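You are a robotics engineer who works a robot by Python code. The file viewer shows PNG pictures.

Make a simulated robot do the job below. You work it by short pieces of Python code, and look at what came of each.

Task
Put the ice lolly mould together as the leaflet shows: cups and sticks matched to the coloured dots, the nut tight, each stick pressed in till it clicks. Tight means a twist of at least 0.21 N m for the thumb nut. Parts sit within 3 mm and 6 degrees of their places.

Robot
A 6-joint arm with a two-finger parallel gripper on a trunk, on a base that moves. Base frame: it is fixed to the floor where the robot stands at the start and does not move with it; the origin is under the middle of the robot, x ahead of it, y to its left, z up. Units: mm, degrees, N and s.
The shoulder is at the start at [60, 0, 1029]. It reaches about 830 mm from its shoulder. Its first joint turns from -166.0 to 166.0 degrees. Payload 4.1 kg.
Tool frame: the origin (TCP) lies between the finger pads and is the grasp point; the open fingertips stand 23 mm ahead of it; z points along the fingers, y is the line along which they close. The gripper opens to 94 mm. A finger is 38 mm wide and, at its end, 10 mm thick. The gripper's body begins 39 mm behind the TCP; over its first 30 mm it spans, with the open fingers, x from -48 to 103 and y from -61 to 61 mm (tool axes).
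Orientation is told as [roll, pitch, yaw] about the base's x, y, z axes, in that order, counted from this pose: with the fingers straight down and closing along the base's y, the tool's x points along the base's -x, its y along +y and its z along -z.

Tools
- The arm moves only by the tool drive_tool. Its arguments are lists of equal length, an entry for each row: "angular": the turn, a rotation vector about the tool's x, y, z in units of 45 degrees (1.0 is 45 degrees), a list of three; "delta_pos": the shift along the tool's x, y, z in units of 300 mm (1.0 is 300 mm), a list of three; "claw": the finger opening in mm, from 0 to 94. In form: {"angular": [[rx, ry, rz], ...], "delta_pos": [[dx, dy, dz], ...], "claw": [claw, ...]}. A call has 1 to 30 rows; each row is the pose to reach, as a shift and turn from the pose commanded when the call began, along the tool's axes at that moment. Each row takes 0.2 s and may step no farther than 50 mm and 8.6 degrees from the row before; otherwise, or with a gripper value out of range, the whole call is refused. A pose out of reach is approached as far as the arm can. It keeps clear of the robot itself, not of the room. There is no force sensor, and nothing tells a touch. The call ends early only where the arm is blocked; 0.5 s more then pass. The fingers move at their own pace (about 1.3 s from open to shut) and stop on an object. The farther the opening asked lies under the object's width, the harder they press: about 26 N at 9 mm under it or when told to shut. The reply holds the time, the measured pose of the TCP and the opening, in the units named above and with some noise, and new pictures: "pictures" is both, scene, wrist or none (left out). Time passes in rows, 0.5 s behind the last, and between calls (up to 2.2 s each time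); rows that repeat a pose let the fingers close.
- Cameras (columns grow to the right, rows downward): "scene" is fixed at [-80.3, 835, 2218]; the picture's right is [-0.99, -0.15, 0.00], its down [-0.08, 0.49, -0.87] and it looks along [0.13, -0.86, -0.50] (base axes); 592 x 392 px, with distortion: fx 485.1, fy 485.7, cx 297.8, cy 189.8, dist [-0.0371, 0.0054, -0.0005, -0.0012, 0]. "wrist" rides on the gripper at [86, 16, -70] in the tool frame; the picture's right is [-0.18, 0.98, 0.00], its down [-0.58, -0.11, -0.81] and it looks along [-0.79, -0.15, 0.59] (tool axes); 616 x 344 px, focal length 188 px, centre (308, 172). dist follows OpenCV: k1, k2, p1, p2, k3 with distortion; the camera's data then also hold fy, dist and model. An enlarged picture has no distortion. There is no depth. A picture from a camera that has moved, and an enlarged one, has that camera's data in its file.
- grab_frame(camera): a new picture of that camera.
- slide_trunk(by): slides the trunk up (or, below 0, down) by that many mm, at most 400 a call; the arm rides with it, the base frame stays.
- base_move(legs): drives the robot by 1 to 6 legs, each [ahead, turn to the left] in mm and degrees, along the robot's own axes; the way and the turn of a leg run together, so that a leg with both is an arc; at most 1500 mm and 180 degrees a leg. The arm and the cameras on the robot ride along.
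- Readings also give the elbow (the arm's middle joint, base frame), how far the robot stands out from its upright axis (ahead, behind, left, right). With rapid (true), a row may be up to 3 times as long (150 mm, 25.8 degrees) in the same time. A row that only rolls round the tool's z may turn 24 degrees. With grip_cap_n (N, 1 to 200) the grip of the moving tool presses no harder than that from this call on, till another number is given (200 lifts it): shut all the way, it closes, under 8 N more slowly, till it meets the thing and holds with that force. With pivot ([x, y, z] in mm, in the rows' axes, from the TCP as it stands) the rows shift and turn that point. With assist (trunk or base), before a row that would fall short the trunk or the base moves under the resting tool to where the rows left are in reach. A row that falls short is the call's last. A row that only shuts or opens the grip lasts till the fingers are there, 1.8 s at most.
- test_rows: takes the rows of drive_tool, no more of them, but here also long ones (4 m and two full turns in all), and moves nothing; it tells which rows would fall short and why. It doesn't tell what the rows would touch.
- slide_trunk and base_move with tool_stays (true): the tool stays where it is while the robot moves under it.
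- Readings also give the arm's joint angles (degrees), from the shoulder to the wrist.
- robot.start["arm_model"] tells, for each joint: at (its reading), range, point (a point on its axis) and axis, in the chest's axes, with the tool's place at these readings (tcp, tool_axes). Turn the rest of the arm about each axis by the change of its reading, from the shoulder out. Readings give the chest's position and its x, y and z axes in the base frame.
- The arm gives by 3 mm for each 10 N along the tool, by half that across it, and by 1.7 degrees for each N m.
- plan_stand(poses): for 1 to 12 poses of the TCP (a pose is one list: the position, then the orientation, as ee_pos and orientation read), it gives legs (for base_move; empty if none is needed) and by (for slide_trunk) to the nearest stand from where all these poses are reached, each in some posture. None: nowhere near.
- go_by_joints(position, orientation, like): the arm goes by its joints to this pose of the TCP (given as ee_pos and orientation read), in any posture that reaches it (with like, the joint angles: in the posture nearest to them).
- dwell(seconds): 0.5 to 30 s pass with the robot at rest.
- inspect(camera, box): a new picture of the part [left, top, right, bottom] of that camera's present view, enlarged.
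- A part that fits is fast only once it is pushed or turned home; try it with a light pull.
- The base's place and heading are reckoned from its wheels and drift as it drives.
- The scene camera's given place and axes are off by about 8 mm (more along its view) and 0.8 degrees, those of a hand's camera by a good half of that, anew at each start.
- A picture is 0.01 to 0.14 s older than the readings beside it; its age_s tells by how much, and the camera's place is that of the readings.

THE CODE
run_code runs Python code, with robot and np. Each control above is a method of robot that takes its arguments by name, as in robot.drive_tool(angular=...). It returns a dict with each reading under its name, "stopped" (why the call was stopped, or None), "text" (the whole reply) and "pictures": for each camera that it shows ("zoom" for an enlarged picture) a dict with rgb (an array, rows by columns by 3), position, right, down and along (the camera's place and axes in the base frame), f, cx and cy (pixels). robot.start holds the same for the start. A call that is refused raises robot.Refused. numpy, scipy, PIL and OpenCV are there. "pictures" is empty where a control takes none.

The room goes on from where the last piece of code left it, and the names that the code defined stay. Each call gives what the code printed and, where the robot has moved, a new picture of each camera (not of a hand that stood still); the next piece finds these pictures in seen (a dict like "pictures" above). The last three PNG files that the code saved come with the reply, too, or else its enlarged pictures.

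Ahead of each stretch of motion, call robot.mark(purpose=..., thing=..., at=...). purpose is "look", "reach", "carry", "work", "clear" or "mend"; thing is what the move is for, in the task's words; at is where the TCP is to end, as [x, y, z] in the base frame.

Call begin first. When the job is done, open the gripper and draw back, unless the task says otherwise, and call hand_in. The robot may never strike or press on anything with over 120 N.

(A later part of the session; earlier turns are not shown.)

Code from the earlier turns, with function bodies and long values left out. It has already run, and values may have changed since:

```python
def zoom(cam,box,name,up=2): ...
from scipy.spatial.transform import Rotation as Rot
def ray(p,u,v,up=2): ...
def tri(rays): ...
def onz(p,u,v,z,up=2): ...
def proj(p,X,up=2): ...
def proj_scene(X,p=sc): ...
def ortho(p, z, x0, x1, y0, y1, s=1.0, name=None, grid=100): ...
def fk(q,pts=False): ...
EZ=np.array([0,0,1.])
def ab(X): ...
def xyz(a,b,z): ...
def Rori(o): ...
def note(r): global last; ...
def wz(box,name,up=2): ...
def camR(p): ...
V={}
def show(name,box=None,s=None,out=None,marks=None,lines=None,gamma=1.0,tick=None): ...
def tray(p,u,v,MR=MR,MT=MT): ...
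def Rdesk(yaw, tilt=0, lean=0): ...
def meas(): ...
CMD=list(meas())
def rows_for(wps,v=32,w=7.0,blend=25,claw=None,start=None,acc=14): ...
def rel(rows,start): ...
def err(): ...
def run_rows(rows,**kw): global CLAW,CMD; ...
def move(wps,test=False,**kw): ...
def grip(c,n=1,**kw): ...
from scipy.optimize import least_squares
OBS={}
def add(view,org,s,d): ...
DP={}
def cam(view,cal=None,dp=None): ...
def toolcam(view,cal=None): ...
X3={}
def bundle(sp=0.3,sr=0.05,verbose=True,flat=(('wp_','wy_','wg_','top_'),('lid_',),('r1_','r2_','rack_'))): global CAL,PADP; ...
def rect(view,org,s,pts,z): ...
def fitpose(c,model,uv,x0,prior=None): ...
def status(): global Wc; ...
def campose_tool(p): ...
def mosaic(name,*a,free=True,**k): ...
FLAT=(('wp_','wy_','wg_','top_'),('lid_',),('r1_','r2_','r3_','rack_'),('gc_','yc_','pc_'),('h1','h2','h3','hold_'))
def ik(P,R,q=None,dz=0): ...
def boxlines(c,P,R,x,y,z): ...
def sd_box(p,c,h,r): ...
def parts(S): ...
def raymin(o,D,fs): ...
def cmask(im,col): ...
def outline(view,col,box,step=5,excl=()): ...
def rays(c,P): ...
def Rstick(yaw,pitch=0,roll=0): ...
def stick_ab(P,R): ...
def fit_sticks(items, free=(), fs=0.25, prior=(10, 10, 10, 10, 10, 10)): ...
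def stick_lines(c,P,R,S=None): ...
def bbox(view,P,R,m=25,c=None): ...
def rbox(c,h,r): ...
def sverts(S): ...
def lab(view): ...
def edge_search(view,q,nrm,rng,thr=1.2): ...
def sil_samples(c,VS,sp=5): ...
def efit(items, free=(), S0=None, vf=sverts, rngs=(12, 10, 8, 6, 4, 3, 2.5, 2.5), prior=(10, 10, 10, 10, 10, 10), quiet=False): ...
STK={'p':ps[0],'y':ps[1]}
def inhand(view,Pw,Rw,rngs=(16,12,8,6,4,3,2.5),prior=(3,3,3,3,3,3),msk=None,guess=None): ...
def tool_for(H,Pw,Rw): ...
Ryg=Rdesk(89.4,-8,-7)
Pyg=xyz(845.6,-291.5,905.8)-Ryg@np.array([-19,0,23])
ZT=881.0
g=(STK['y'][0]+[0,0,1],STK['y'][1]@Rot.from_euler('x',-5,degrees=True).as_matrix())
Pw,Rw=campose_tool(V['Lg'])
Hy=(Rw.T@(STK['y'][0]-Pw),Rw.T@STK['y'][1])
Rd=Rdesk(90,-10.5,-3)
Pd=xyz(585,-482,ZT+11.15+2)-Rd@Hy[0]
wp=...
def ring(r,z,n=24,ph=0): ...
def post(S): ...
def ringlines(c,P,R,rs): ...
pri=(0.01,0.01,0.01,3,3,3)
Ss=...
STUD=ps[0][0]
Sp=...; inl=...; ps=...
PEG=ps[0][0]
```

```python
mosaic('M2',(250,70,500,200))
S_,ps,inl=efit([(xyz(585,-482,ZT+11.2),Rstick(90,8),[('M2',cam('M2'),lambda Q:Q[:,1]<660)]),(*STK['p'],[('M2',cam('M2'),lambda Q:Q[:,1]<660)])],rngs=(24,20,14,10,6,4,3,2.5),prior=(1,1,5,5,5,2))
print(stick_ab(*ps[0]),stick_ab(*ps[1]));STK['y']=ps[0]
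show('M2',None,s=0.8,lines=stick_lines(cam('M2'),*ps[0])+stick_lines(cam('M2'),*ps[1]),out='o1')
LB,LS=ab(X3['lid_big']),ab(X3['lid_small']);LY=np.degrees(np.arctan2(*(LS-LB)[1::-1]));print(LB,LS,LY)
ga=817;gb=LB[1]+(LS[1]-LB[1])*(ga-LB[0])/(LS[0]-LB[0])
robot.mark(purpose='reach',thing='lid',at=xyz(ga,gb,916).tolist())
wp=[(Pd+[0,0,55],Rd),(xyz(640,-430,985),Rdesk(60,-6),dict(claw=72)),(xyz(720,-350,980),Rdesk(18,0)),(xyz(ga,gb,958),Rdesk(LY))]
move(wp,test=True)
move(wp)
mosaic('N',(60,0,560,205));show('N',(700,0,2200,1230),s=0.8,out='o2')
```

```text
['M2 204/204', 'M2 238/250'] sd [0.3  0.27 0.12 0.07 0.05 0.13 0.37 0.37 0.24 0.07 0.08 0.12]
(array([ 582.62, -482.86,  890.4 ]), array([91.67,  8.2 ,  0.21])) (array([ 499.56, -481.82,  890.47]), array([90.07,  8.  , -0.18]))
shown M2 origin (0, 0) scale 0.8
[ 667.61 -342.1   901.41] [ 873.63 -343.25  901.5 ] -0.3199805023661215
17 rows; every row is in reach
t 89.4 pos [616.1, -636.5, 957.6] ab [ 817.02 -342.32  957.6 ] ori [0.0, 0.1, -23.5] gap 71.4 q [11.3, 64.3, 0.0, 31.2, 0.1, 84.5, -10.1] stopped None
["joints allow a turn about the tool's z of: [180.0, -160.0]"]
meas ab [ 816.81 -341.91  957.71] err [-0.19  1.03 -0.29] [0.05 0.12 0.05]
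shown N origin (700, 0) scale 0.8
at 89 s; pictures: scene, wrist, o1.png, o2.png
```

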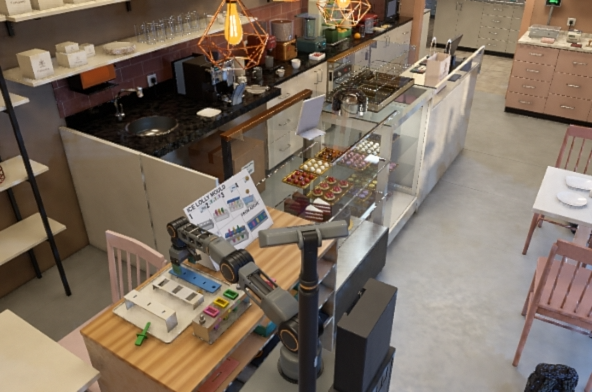

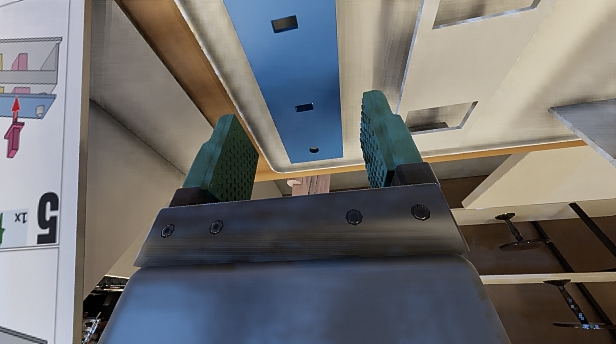

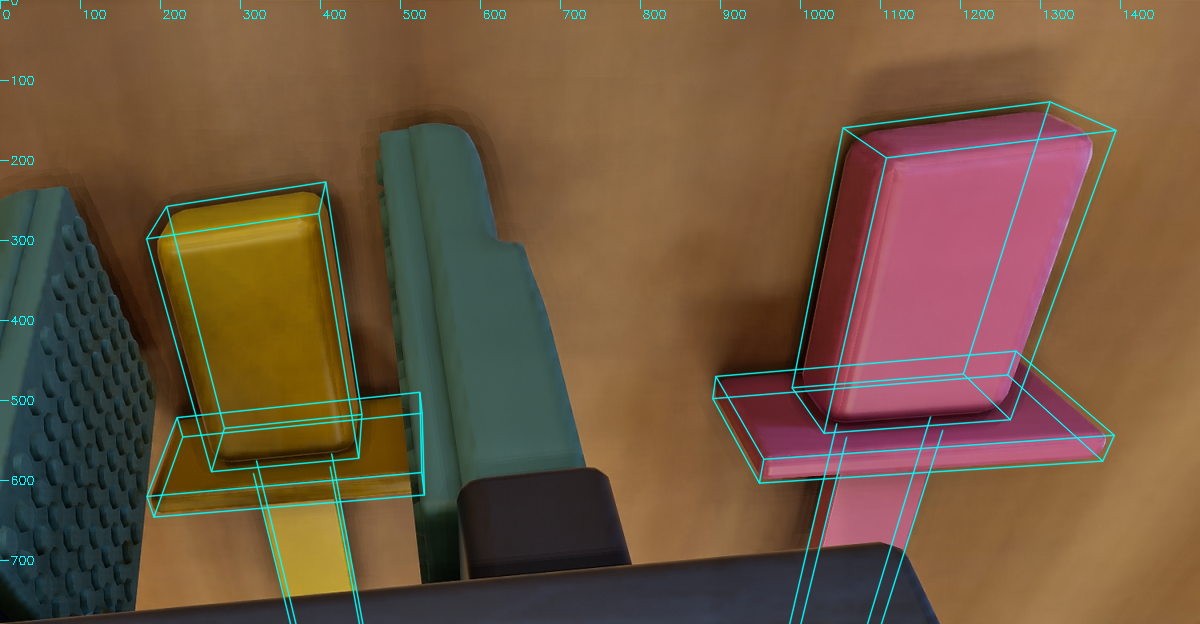

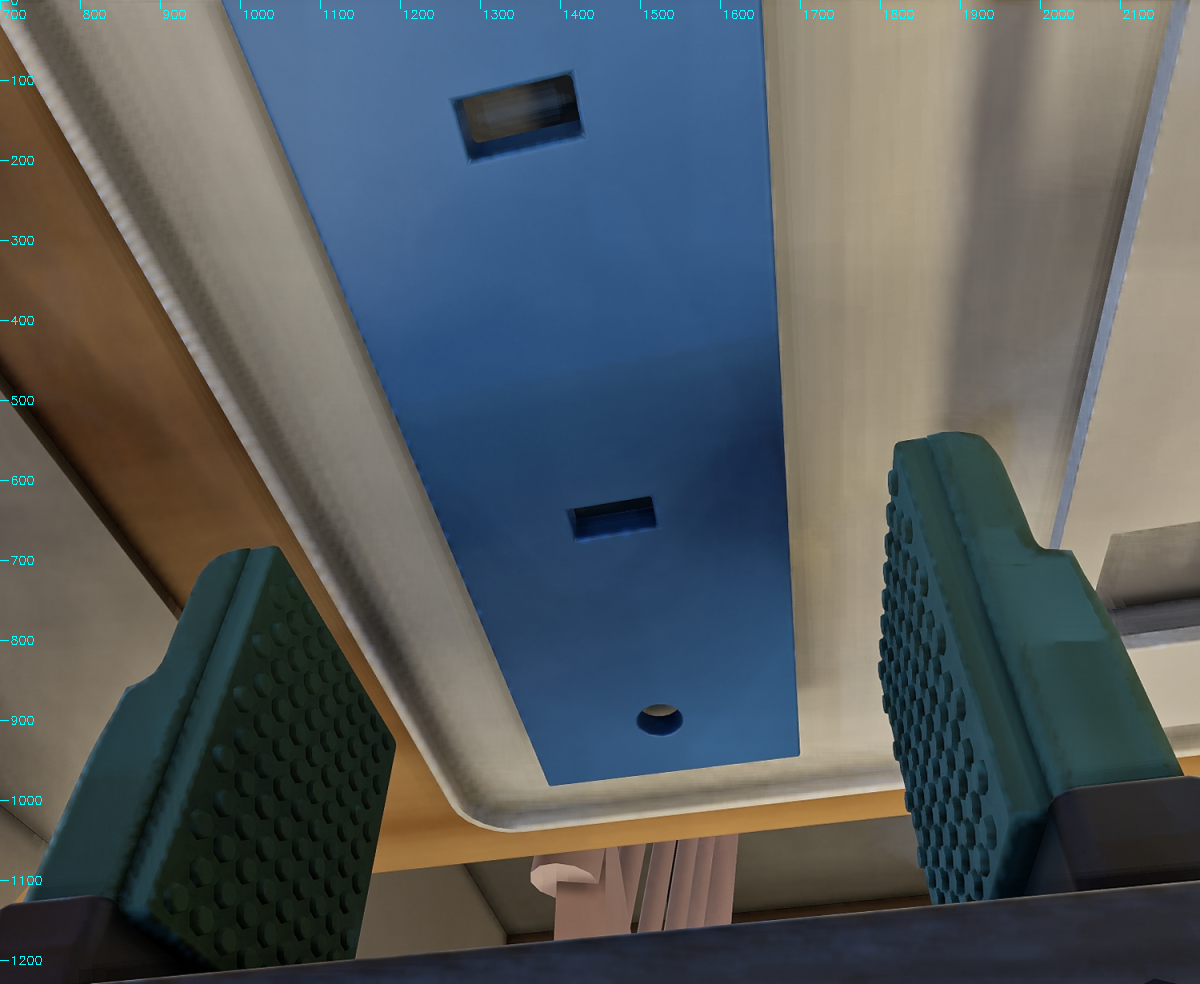

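```python
add('N',(700,0),0.8,dict(lid_s2=(518,116),lid_s3=(612,519),lid_small=(659,720),lid_br=(550,786),lid_bl=(800,755)))
add('L',(600,0),0.8,dict(lid_small=(464,219),lid_s3=(799,157),lid_bl=(434,424),r3_br=(660,675),r3_fr=(791,668),r3_fl=(813,832),r3_bl=(701,834)))
add('L',(1800,0),0.8,dict(r2_br=(115,651),r2_fr=(277,643),r2_fl=(224,826),r2_bl=(91,828),r1_br=(629,625),r1_fr=(834,613),r1_fl=(666,820),r1_bl=(506,824),nut=(735,441)))
add('G',(300,0),0.8,dict(nut=(457,846),wp_fr=(793,306),wp_fl=(1034,260),wp_bl=(953,580),wp_br=(777,605),wy_fr=(353,387),wy_fl=(556,349)))
del OBS['lid_fr']['B'];del OBS['pc_fl']['S']
bundle(sp=0.6,sr=0.08,flat=FLAT,verbose=False);status()
LB,LS=ab(X3['lid_big']),ab(X3['lid_small']);LY=np.degrees(np.arctan2(*(LS-LB)[1::-1]));print(LB,LS,LY,[ab(X3[f'lid_s{i}']) for i in(1,2,3)],ab(X3['lid_bl']),ab(X3['lid_br']))
print('rim',ab(onz(cam('N'),700+200/.8,350/.8,890,1)))
gb=LB[1]+(LS[1]-LB[1])*(ga-LB[0])/(LS[0]-LB[0])
if abs(DP['N'][3:]).max()<1.5:
    move([(xyz(ga,gb-0.3,916.8),Rdesk(LY),dict(claw=68,v=15))])
    grip(45)
    mosaic('Ng',(170,0,450,200));show('Ng',None,s=0.75)
```

```text
A rms 0.88 dp [ 0.04 -0.01  0.03 -0.29  0.25  0.18] bad [('lid_fr', [0.5, -3.2]), ('ytip', [1.1, 4.0])]
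B rms 1.08 dp [ 0.04 -0.06 -0.07  0.08 -0.13  0.2 ] bad [('rack_fl', [2.4, 4.3]), ('pg_tl', [-0.2, -4.6])]
C rms 1.11 dp [ 0.07  0.11 -0.04  0.2   0.31  0.28] bad [('top_bl', [-4.6, -0.6]), ('r2_br', [-0.6, 2.9]), ('ptip', [1.3, 2.9]), ('pb_r', [2.9, -0.2])]
D rms 0.64 dp [ 0.01 -0.02 -0.04  0.07 -0.19 -0.32] bad []
E rms 0.77 dp [-0.04 -0.01  0.02 -0.42 -0.36  0.76] bad []
F rms 0.84 dp [-0.01  0.04 -0.02 -0.22  0.18  0.05] bad [('pc_br', [-3.1, 0.2])]
G rms 0.69 dp [-0.    0.03 -0.02  0.09  0.12 -0.88] bad []
H rms 0.96 dp [ 0.02  0.    0.03 -0.07 -0.14 -0.01] bad [('pc_fl', [-3.2, 0.5]), ('yb_b', [3.5, 0.2])]
I rms 0.75 dp [-0.05  0.02  0.03  0.3   0.01  0.01] bad [('hold_fr', [2.6, 0.0])]
J rms 0.45 dp [-0.03 -0.01  0.    0.18 -0.44 -0.56] bad []
L rms 0.53 dp [-0.    0.07  0.04  0.41 -0.12 -0.08] bad []
N rms 0.54 dp [-0.   -0.02  0.05 -0.36  0.53  0.26] bad []
S rms 0.72 dp [ 0.42  0.03 -0.33  8.37 -9.09 -2.97] bad []
CAL [-0.13 -0.64 -0.12 -6.77  2.22  1.37] sd [0.04 0.05 0.08 0.35 0.24 0.89] pad [ 0.86 18.35 22.89  0.54] [0.77 0.29 0.65 0.36]
{'p': array([ 539.25, -186.02,  957.44]), 'y': array([ 538.49, -239.94,  957.44]), 'g': array([ 537.74, -293.81,  957.5 ])}
stud [ 537.08 -342.53  994.43]
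peg [ 540.02 -136.97  987.92]
h1 [ 696.53 -105.13  949.23]
nut [ 698.15 -288.66  898.16]
[ 667.45 -342.14  901.18] [ 873.6  -343.19  901.32] -0.2922205801906278 [array([ 716.56, -342.26,  901.17]), array([ 770.68, -342.65,  901.24]), array([ 824.77, -343.11,  901.18])] [ 890.41 -315.3   901.24] [ 890.55 -370.78  901.14]
rim [ 792.25 -399.1   890.  ]
t 90.8 pos [616.0, -636.5, 917.1] ab [ 816.93 -342.36  917.1 ] ori [0.0, 0.2, -23.5] gap 67.8 q [11.4, 65.9, 0.0, 35.4, 0.1, 78.9, -10.1] stopped None
["joints allow a turn about the tool's z of: [180.0, -160.0]"]
meas ab [ 817.89 -344.31  917.5 ] err [ 0.89 -1.11  0.7 ] [ 0.13  0.18 -0.01]
t 91.5 pos [616.2, -636.4, 917.6] ab [ 817.08 -342.19  917.6 ] ori [0.0, 0.2, -23.5] gap 55.7 q [11.4, 65.9, 0.0, 35.3, 0.1, 79.0, -10.1] stopped None
["joints allow a turn about the tool's z of: [180.0, -160.0]"]
meas ab [ 817.97 -344.16  918.03] err [ 0.97 -0.96  1.23] [ 0.15  0.15 -0.01]
shown Ng origin (0, 0) scale 0.75
at 92 s; pictures: scene, wrist, Ng.png
```

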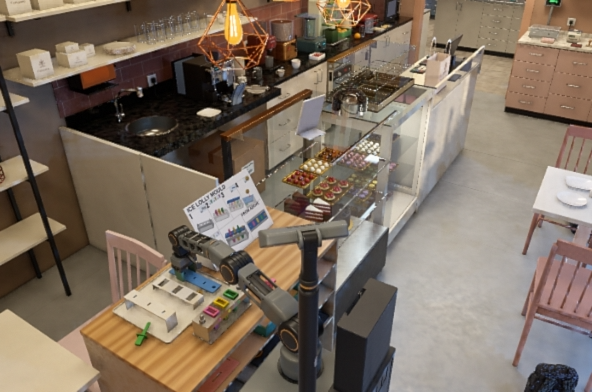

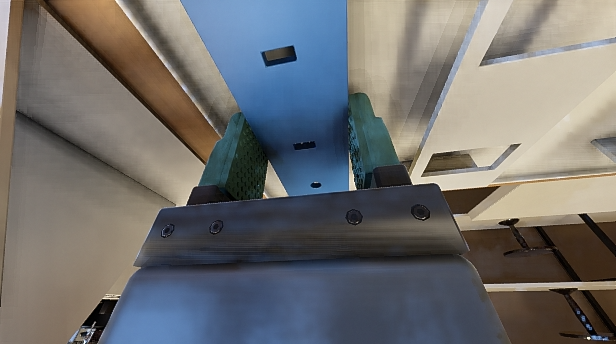

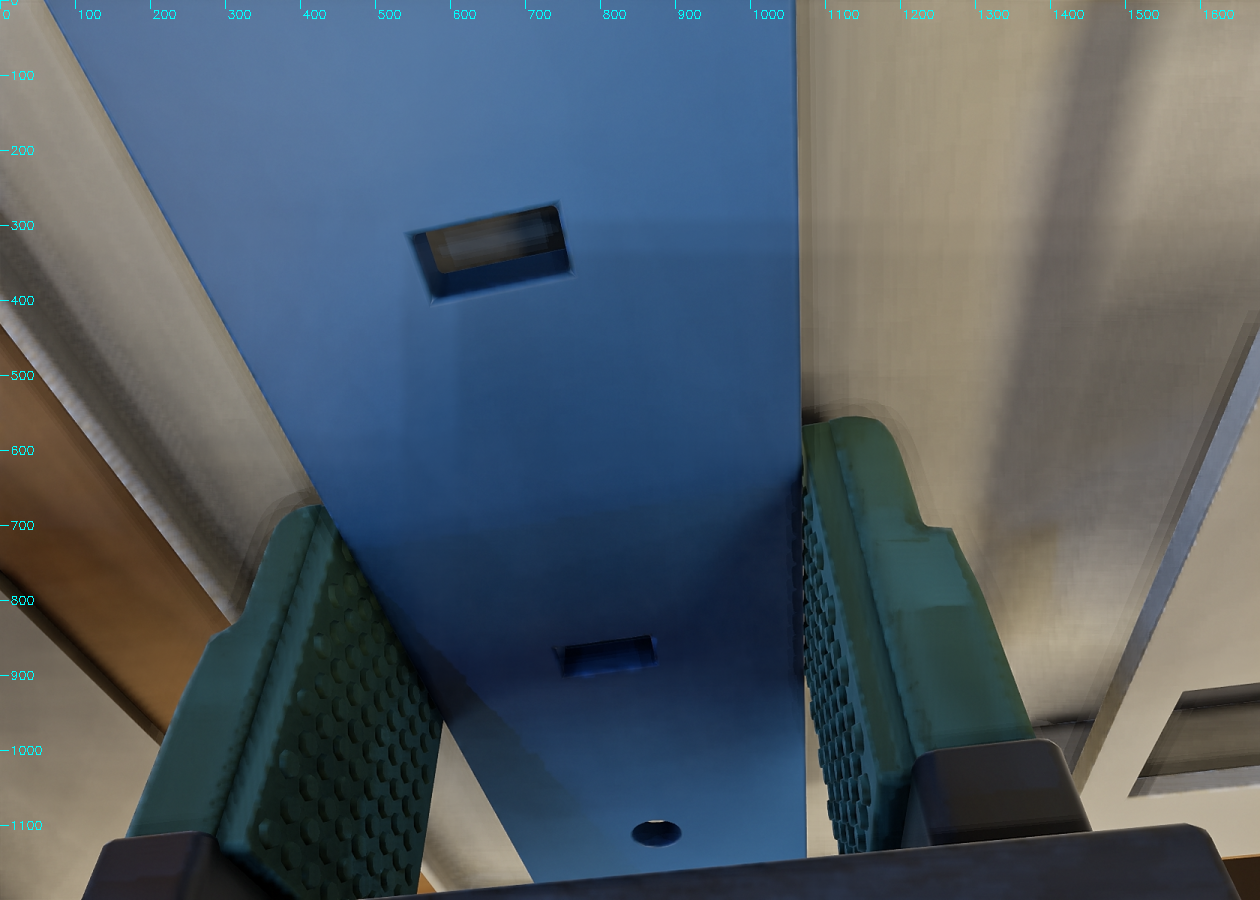

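```python
def lidfit(view,pts,left,right,x0=None):
    c=toolcam(view);M=np.array([(0,0,0),(49,0,0),(103,0,0)],float)
    def f(x):
        R=Rot.from_rotvec(x[:3],degrees=True).as_matrix();e=[(proj(c,M@R.T+x[3:6],1)-pts).ravel()]
        for y,Q in((-x[6],left),(x[6],right)):
            u=proj(c,np.array([(-10,y,0),(120,y,0)])@R.T+x[3:6],1);d=u[1]-u[0];n=np.array([-d[1],d[0]])/np.linalg.norm(d);e.append((np.array(Q)-u[0])@n)
        return np.r_[np.concatenate(e),x[0]/0.3,(x[6]-27.9)/0.2]
    s=least_squares(f,[0,0,0,-56,0,16,28]);print('lid in hand',s.x,'res',s.fun.round(1));return s.x[3:6],Rot.from_rotvec(s.x[:3],degrees=True).as_matrix()
HL=lidfit('Ng',np.array([(656,833),(605.5,655.5),(490,252.5)])/.75,np.array([(45,0),(320,503),(445,720),(533,882)])/.75,np.array([(796,0),(801,420),(806,857)])/.75)
def lidpose(ztop):
    d=PEG-STUD;d[2]=0;d/=np.linalg.norm(d);R=np.stack([d,np.cross(-EZ,d),-EZ],1)
    return np.r_[STUD[:2],ztop],R
STUD=np.r_[(STUD[:2]+X3['stud'][:2])/2,971.2];print(ab(STUD),ab(PEG))
Pl,Rl=tool_for(HL,*lidpose(1004.5));print(ab(Pl),ik(Pl,Rl))
robot.mark(purpose='carry',thing='lid',at=tool_for(HL,*lidpose(977.2))[0].tolist())
wp=[(xyz(815,-343,948),Rdesk(LY),dict(v=20)),(xyz(745,-330,1040),Rdesk(-14)),(xyz(556,-290,1045),Rdesk(-86)),(Pl+[0,0,14],Rl),(Pl,Rl,dict(v=14))]
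move(wp,test=True)
move(wp)
mosaic('O',(60,0,560,205));show('O',(400,0,1900,1230),s=0.8,out='o1');show('O',(1500,0,3000,1230),s=0.8,out='o2')
mosaic('S4',(165,265,265,335),cam='scene');show('S4',s=2)
```

```text
lid in hand [ -0.27  -0.2    0.19 -56.46  -0.39  15.63  27.88] res [-0.2  0.5 -0.2 -0.4  1.5 -0.3  1.6 -3.2  2.2 -0.   0.3  0.3 -0.  -0.9 -0.1]
[ 536.89 -342.24  971.2 ] [ 539.92 -137.09  970.82]
[ 538.   -285.85 1020.32] (array([ 10.,   2., 119.,   0.,  59.,  81.]), 0.0)
19 rows; every row is in reach
t 95.8 pos [382.0, -474.7, 1020.3] ab [ 538.11 -285.83 1020.3 ] ori [-0.4, 0.0, -113.6] gap 55.4 q [10.3, 1.7, 0.0, 119.4, -0.1, 59.3, 81.1] stopped None
["joints allow a turn about the tool's z of: [90.0, -250.0]"]
meas ab [ 538.44 -285.19 1020.44] err [0.44 0.65 0.12] [-0.22  0.15  0.22]
shown O origin (400, 0) scale 0.8
shown O origin (1500, 0) scale 0.8
shown S4 origin (0, 0) scale 2
at 96 s; pictures: scene, wrist, o1.png, o2.png, S4.png
```

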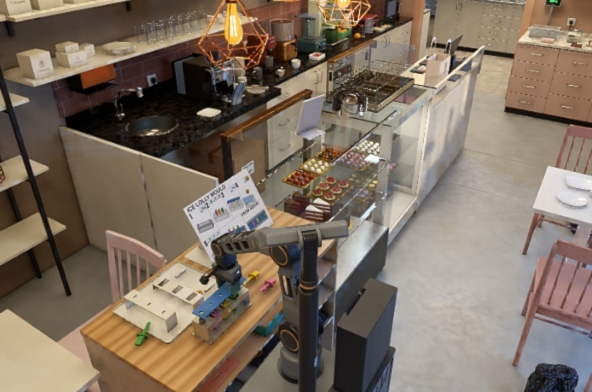

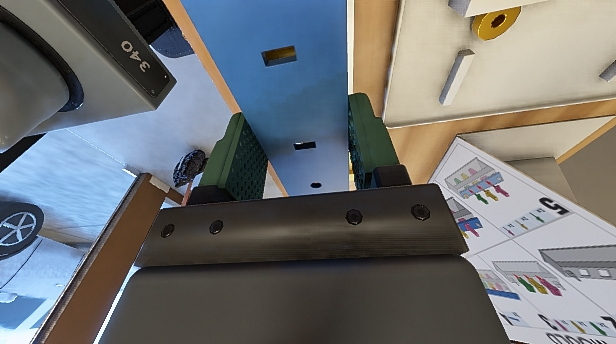

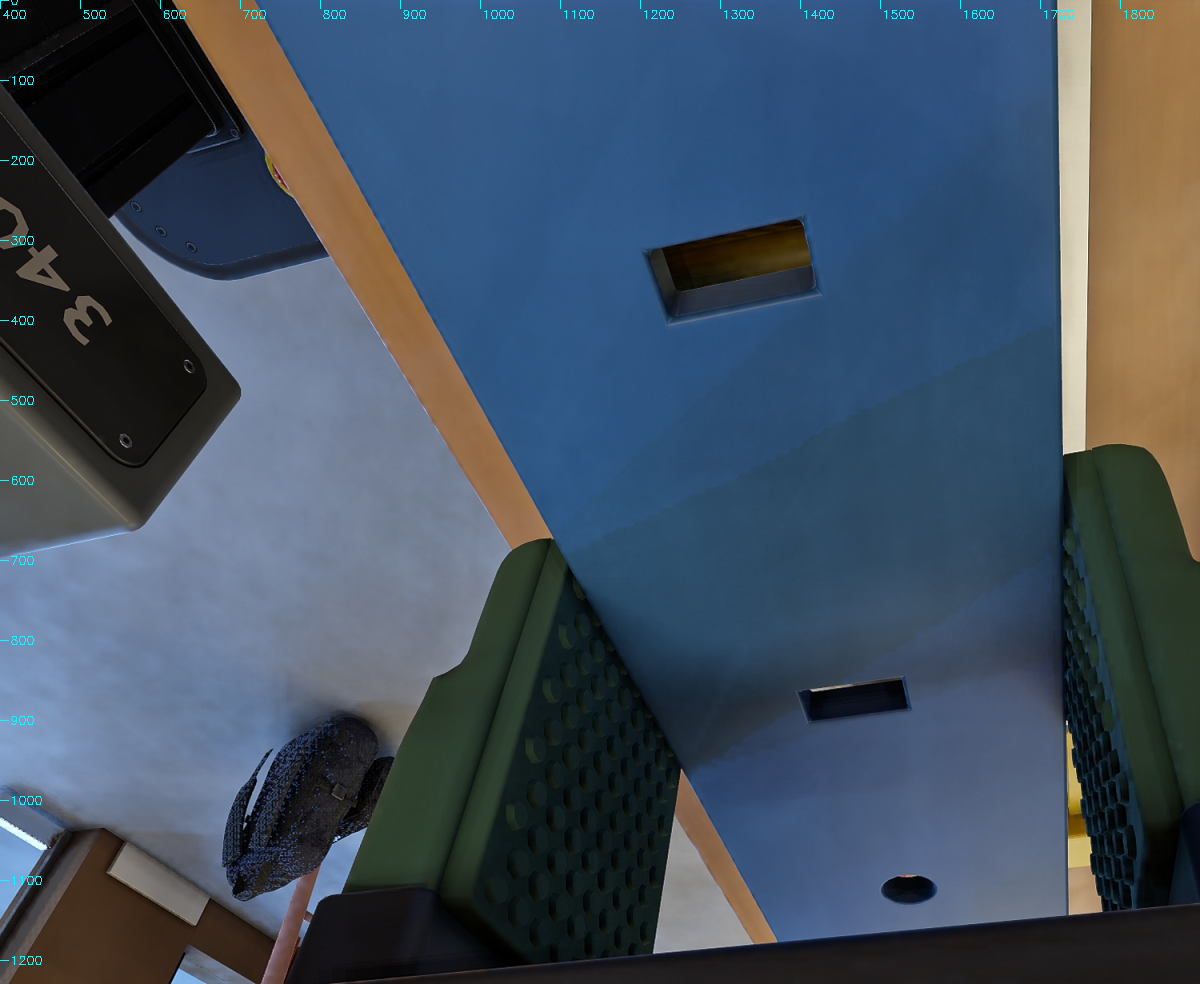

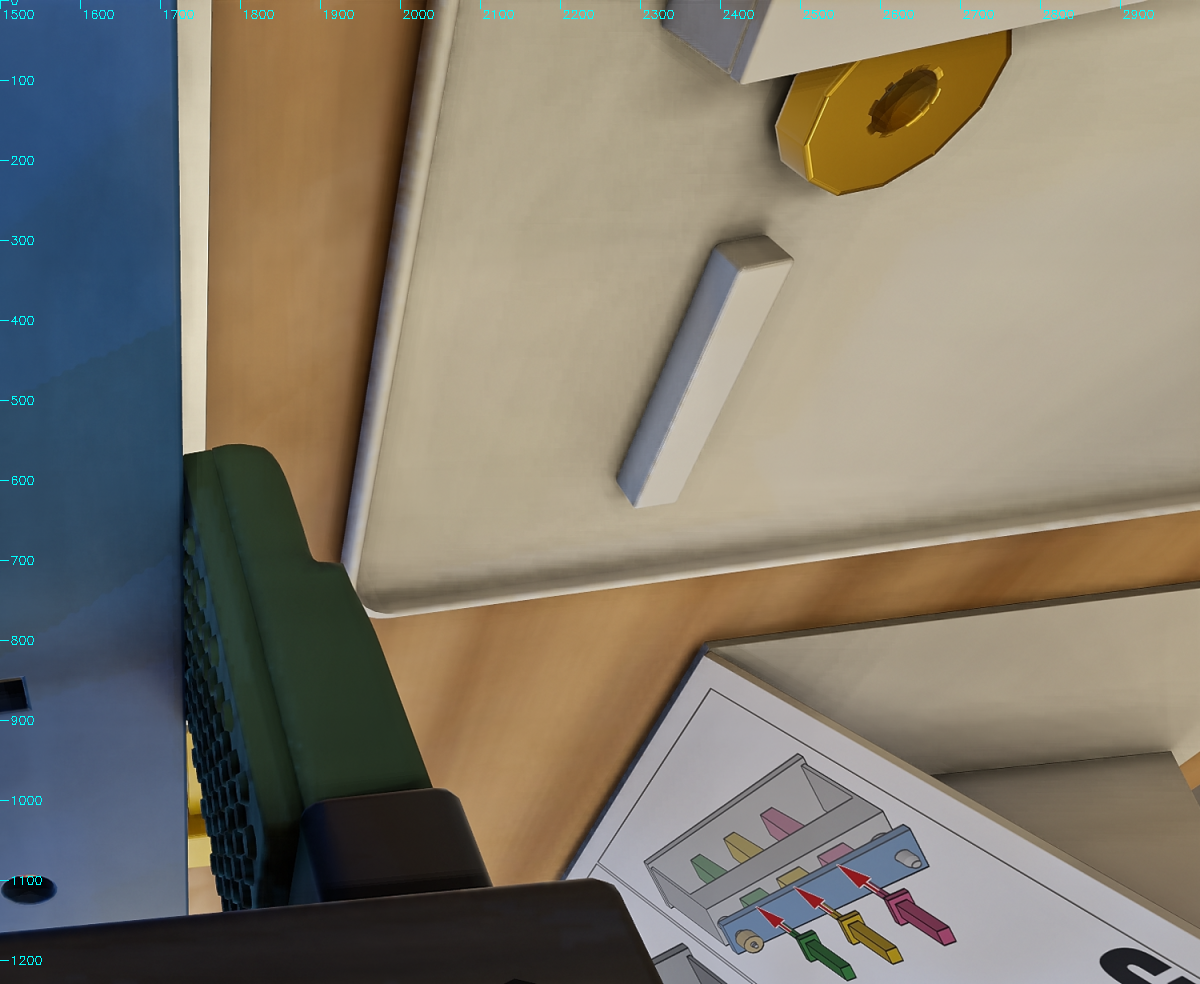

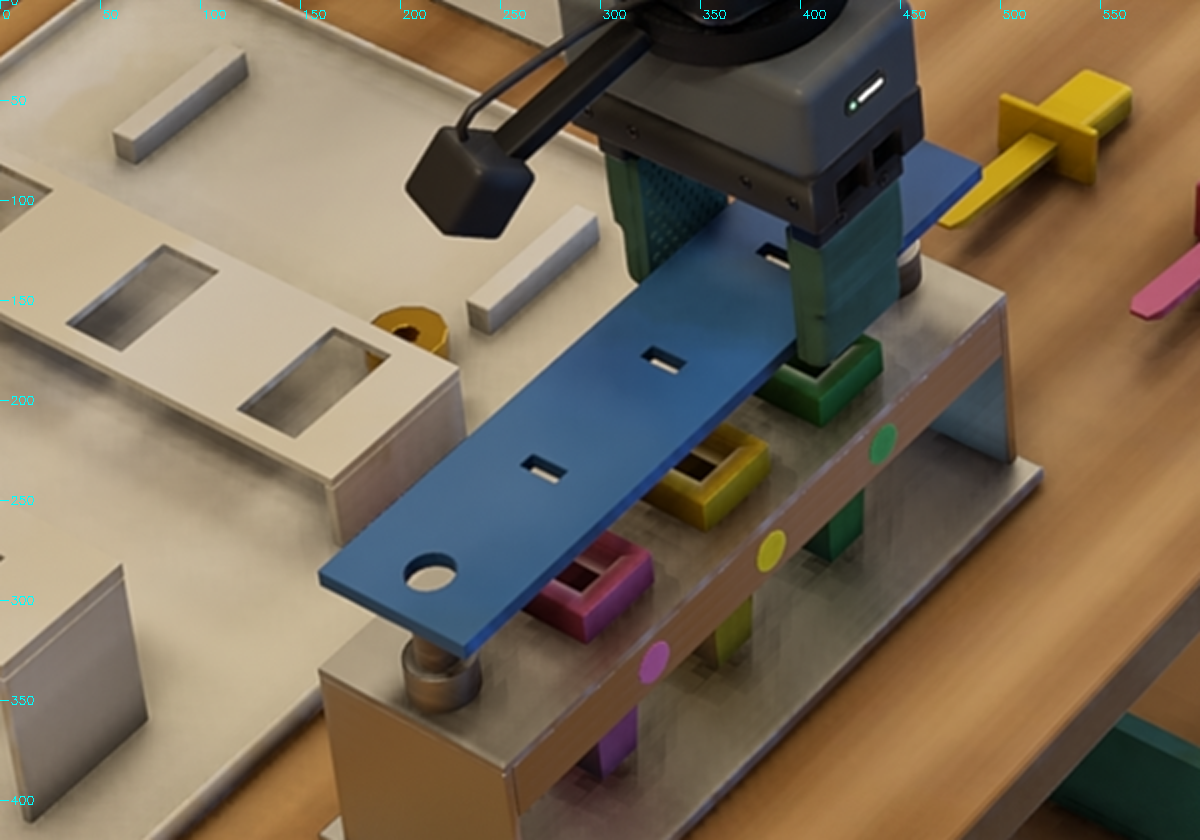

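```python
c=cam('O')
for n,q in [('rack_fr',(742,83)),('nut',(905,100))]:
    print(n,ab(onz(c,1500+q[0]/.8,q[1]/.8,X3[n][2],1))-ab(X3[n]))
print('base plate back edge',[ab(onz(c,400+u/.8,v/.8,886.5,1)) for u,v in[(1090,5),(1086,445)]],ab(X3['base_bl']),ab(X3['base_br']))
print('block',[ab(onz(c,1500+u/.8,v/.8,895.2,1)) for u,v in[(741,270),(794,259),(679,501),(636,507)]])
DP['S4']=DP['S'];cs=cam('S4')
print('big hole by scene',ab(onz(cs,431/2,572/2,1004.5,1)),'s1',ab(onz(cs,544/2,469/2,1004.5,1)),'s2',ab(onz(cs,664/2,359/2,1004.5,1)))
print('frame corner by scene',ab(onz(cs,511/2,767/2,957.5,1))-ab(X3['top_fl']))
```

```text
rack_fr [0.53 0.   0.  ]
nut [1.4  0.04 0.  ]
base plate back edge [array([ 584.82, -256.44,  886.5 ]), array([ 584.12, -338.49,  886.5 ])] [ 584.44 -121.4   885.9 ] [ 582.81 -358.33  887.44]
block [array([ 686.76, -314.71,  895.2 ]), array([ 695.99, -314.47,  895.2 ]), array([ 696.51, -369.81,  895.2 ]), array([ 686.84, -369.67,  895.2 ])]
big hole by scene [ 537.78 -135.72 1004.5 ] s1 [ 537.62 -184.77 1004.5 ] s2 [ 537.62 -239.44 1004.5 ]
frame corner by scene [-1.81 -0.79  0.08]
at 96 s; pictures: none, as the robot has not moved
```

```python
Pl2=Pl+xyz(0.5,-0.2,-12)
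move([(Pl+xyz(0.5,-0.2,-2),Rl,dict(v=5)),(Pl2,Rl,dict(v=6))])
mosaic('O2',(260,130,370,200));show('O2',s=1.8)
```

```text
t 96.9 pos [382.3, -474.4, 1006.6] ab [ 538.27 -285.43 1006.6 ] ori [-0.4, 0.0, -113.6] gap 55.4 q [10.4, 2.8, 0.0, 120.5, -0.1, 57.1, 80.9] stopped None
["joints allow a turn about the tool's z of: [90.0, -250.0]"]
meas ab [ 539.12 -286.01 1006.89] err [ 0.62  0.04 -1.44] [-0.12  0.09  0.45]
shown O2 origin (0, 0) scale 1.8
at 97 s; pictures: scene, wrist, O2.png
```

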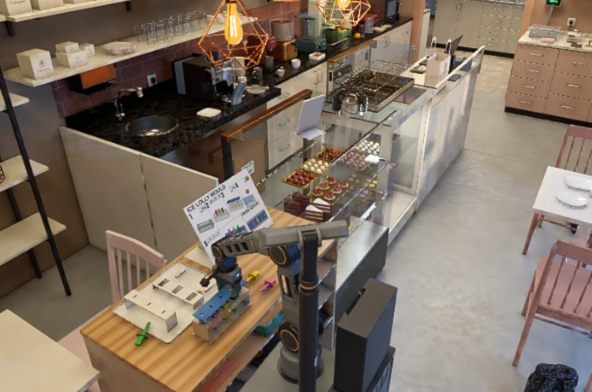

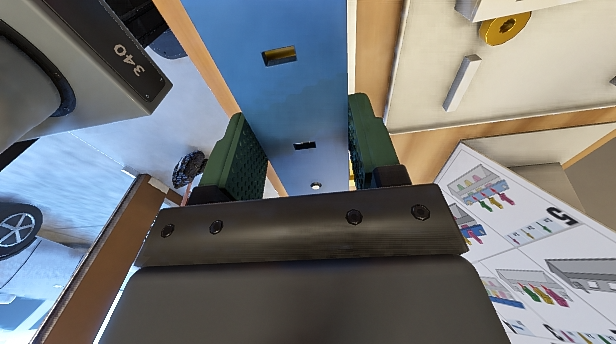

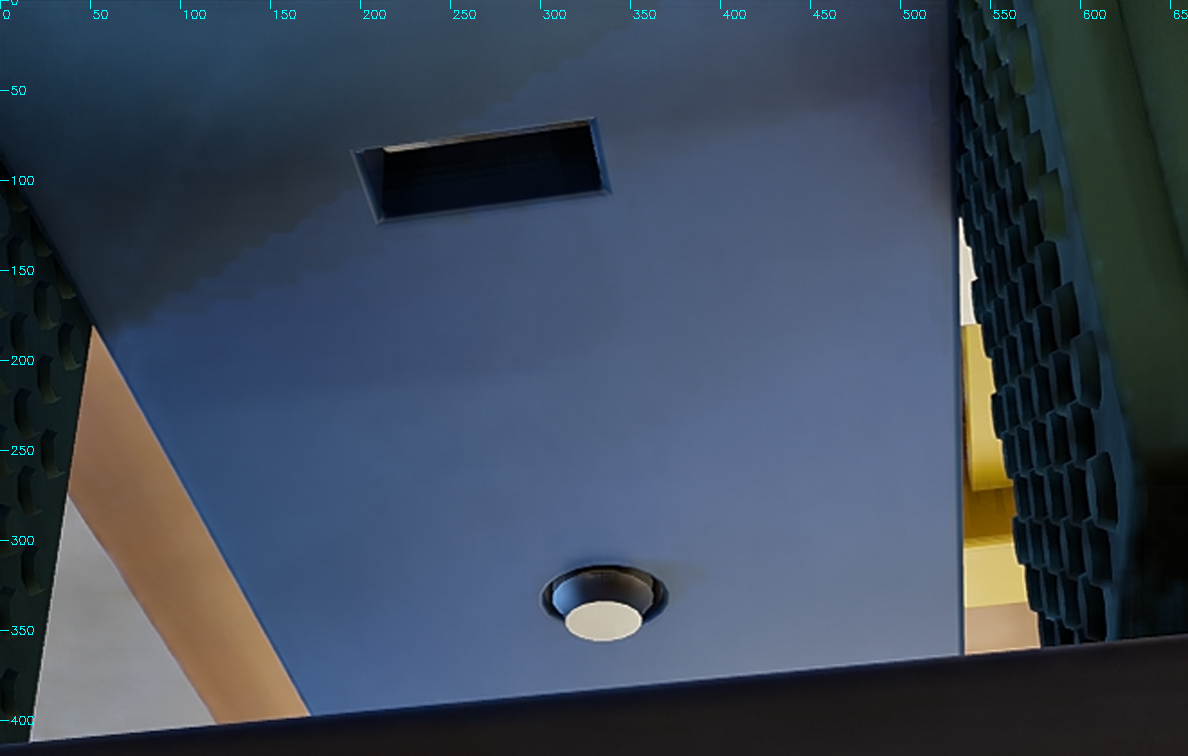

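```python
move([(Pl+xyz(0.3,0.2,-27.0),Rl,dict(v=7))])
mosaic('O3',(170,0,560,205))
def nutv(S): return [np.vstack([ring(S['R'],-S['H'],12),ring(S['R'],0,12)])]
best=[]
for ph in(0,10,20):
    Sn,ps,inl=efit([(X3['nut'],Rstick(ph),[('L',cam('L'),None),('O',cam('O'),lambda Q:Q[:,1]>70)])],free=['R','H'],S0=dict(R=14,H=14),vf=nutv,prior=(.01,.01,10,3,3,3),rngs=(14,10,8,6,4,3,2.5))
    print(stick_ab(*ps[0]),Sn);best.append((len(inl['L0'])+len(inl['O0']),ph,Sn,ps[0]))
_,_,Sn,NUT=max(best)
def nutlines(c,P,R): return [proj(c,np.vstack([ring(Sn['R'],z,12),ring(Sn['R'],z,12)[:1]])@R.T+P,1) for z in(0,-Sn['H'])]+ringlines(c,P,R,[(4,0)])
show('L',(2480,350,2940,700),s=2,lines=nutlines(cam('L'),*NUT),out='o1')
show('O3',(500,700,1300,1230),s=1.5,out='o2')
mosaic('S4',(165,265,265,335),cam='scene');show('S4',s=2)
```

```text
t 98.0 pos [382.0, -474.9, 992.0] ab [ 538.19 -286.01  992.  ] ori [-0.3, 0.1, -113.8] gap 55.4 q [10.4, 4.1, 0.0, 121.8, 0.0, 54.3, 81.2] stopped None
["joints allow a turn about the tool's z of: [90.0, -250.0]"]
meas ab [ 538.02 -286.57  992.62] err [-0.28 -0.92 -0.71] [-0.07  0.12  0.04]
['L 69/77', 'O 51/59'] sd [0.02 0.02 1.26 0.05 0.05 0.09]
(array([ 699.1 , -288.84,  898.94]), array([-9.16,  0.  ,  0.  ])) {'R': 13.73205389783841, 'H': 14.483279334193037}
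['L 106/108', 'O 35/48'] sd [0.02 0.02 1.04 0.06 0.06 0.08]
(array([ 698.87, -288.87,  898.89]), array([14.5,  0. ,  0. ])) {'R': 13.920383054380023, 'H': 14.489344518917957}
['L 88/92', 'O 40/54'] sd [0.02 0.02 0.96 0.05 0.05 0.08]
(array([ 698.9 , -288.83,  898.93]), array([16.47, -0.  , -0.  ])) {'R': 13.854721275700538, 'H': 14.57776593952218}
shown L origin (2480, 350) scale 2
shown O3 origin (500, 700) scale 1.5
shown S4 origin (0, 0) scale 2
at 98 s; pictures: scene, wrist, o1.png, o2.png, S4.png
```

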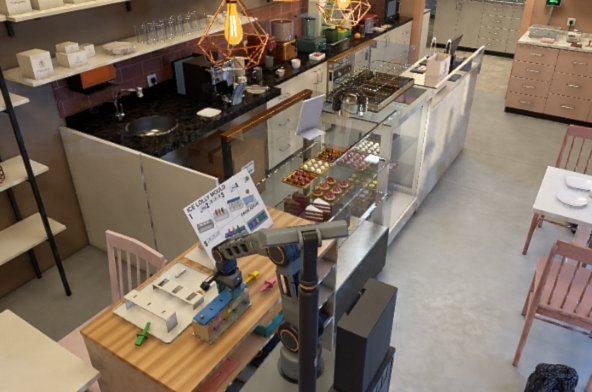

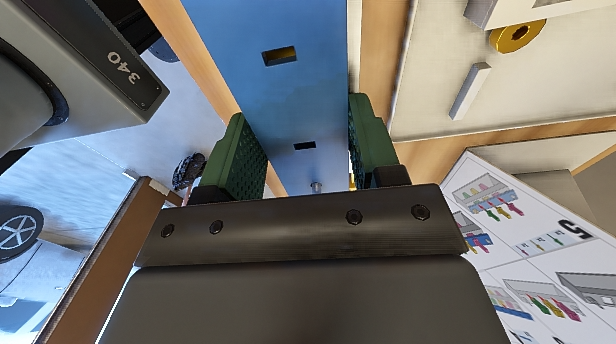

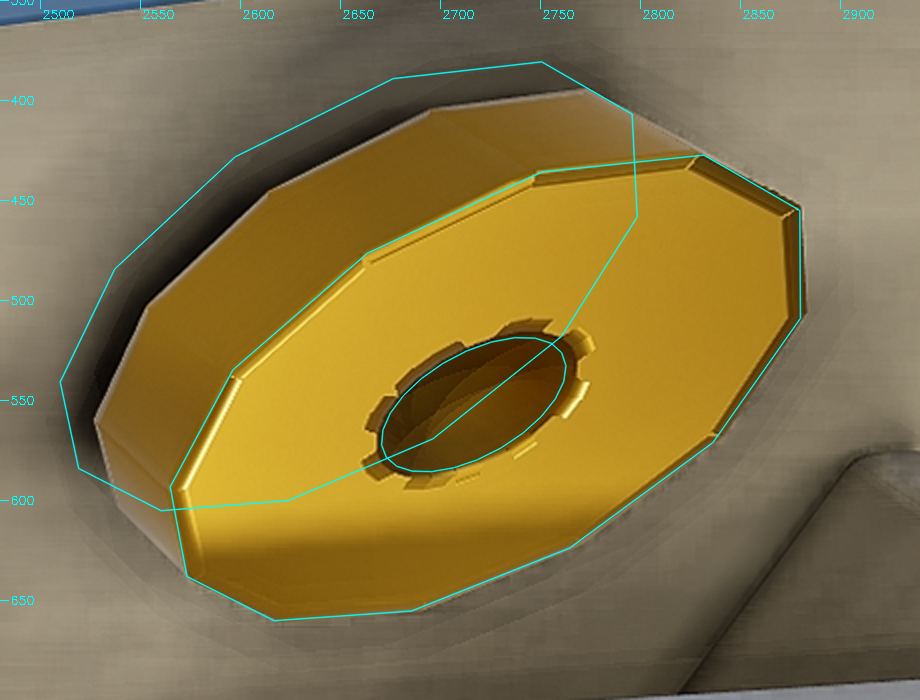

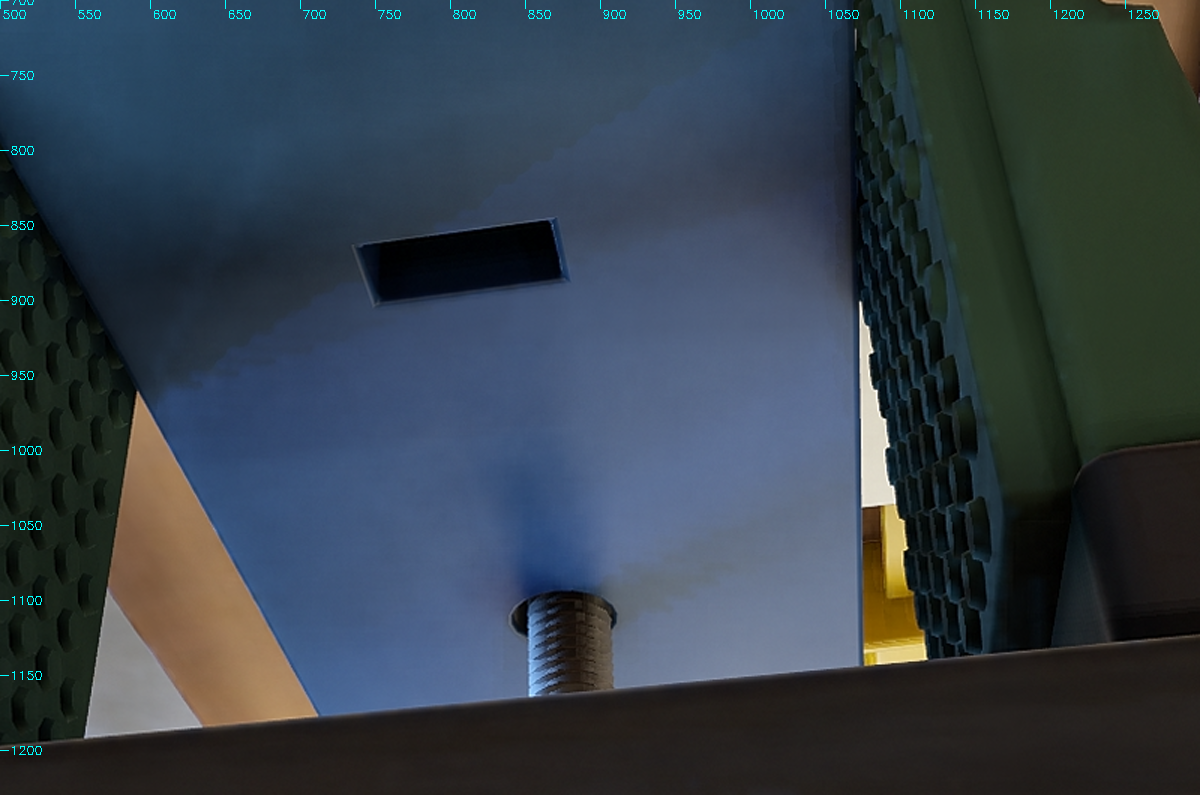

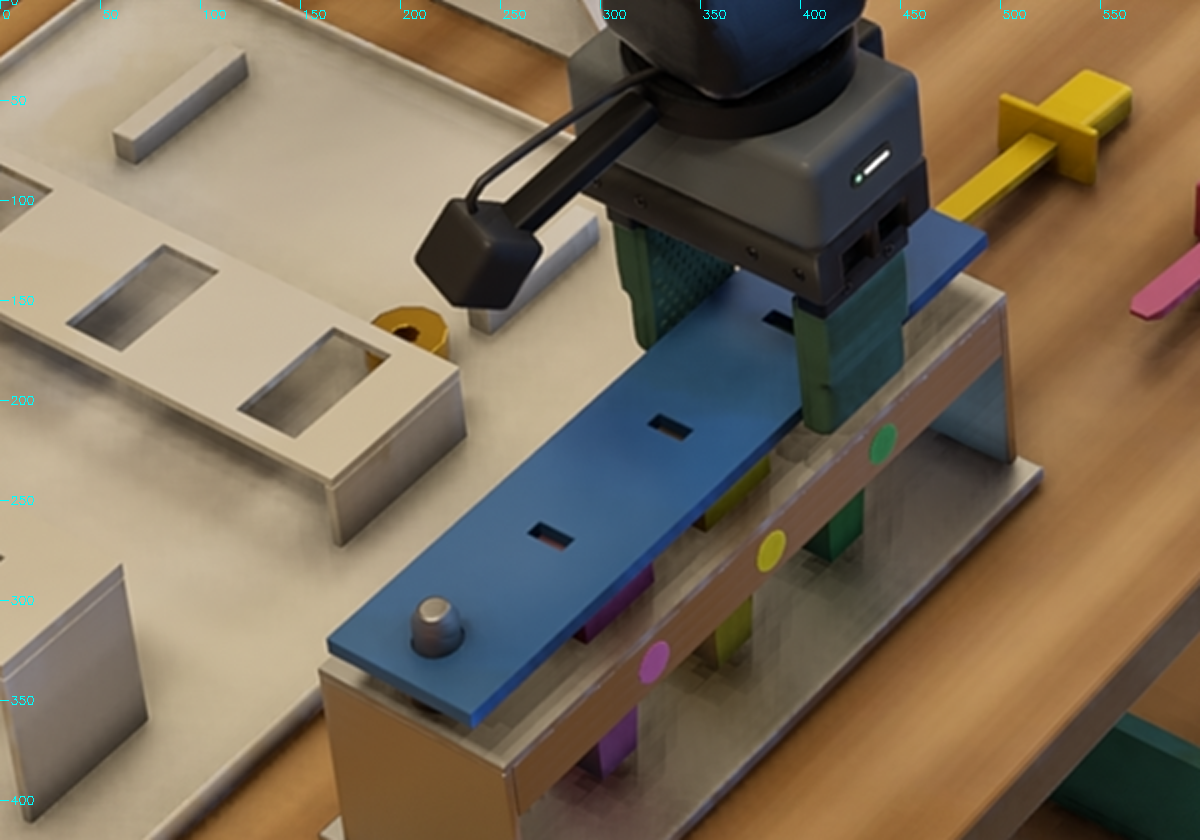

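```python
robot.mark(purpose='clear',thing='lid',at=(CMD[0]+[0,0,35]).tolist())
grip(70)
add('O',(1500,0),0.8,dict(rack_fr=(742,83),nut=(905,100),blk_fl=(741,270),blk_bl=(794,259),blk_br=(679,501),blk_fr=(636,507)))
show('O3',(1600,0,2340,750),s=1.3,out='o1')
Sn,ps,inl=efit([(NUT[0],NUT[1],[('L',cam('L'),None),('O',cam('O'),lambda Q:Q[:,1]>70)])],free=['R','H'],S0=dict(R=14,H=11.3),vf=nutv,prior=(.01,.01,10,3,3,3),rngs=(6,4,3,2.5))
print(stick_ab(*ps[0]),Sn)
show('O',(2420,0,2820,300),s=2.5,lines=nutlines(cam('O'),*ps[0]),out='o2')
show('G',(780,960,960,1110),s=5,lines=nutlines(cam('G'),*ps[0]),out='o3')
```

```text
t 98.8 pos [382.0, -474.8, 991.9] ab [ 538.15 -285.92  991.9 ] ori [-0.3, 0.1, -113.8] gap 70.6 q [10.4, 4.1, 0.0, 121.8, 0.0, 54.3, 81.2] stopped None
["joints allow a turn about the tool's z of: [90.0, -250.0]"]
meas ab [ 537.99 -286.48  992.52] err [-0.31 -0.83 -0.8 ] [-0.08  0.13  0.05]
shown O3 origin (1600, 0) scale 1.3
['L 95/99', 'O 42/51'] sd [0.02 0.02 0.88 0.04 0.05 0.08]
(array([ 698.85, -288.89,  898.9 ]), array([15.41,  0.  ,  0.  ])) {'R': 13.935844422542996, 'H': 11.388155042025964}
shown O origin (2420, 0) scale 2.5
shown G origin (780, 960) scale 5
at 99 s; pictures: scene, wrist, o1.png, o2.png, o3.png
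```

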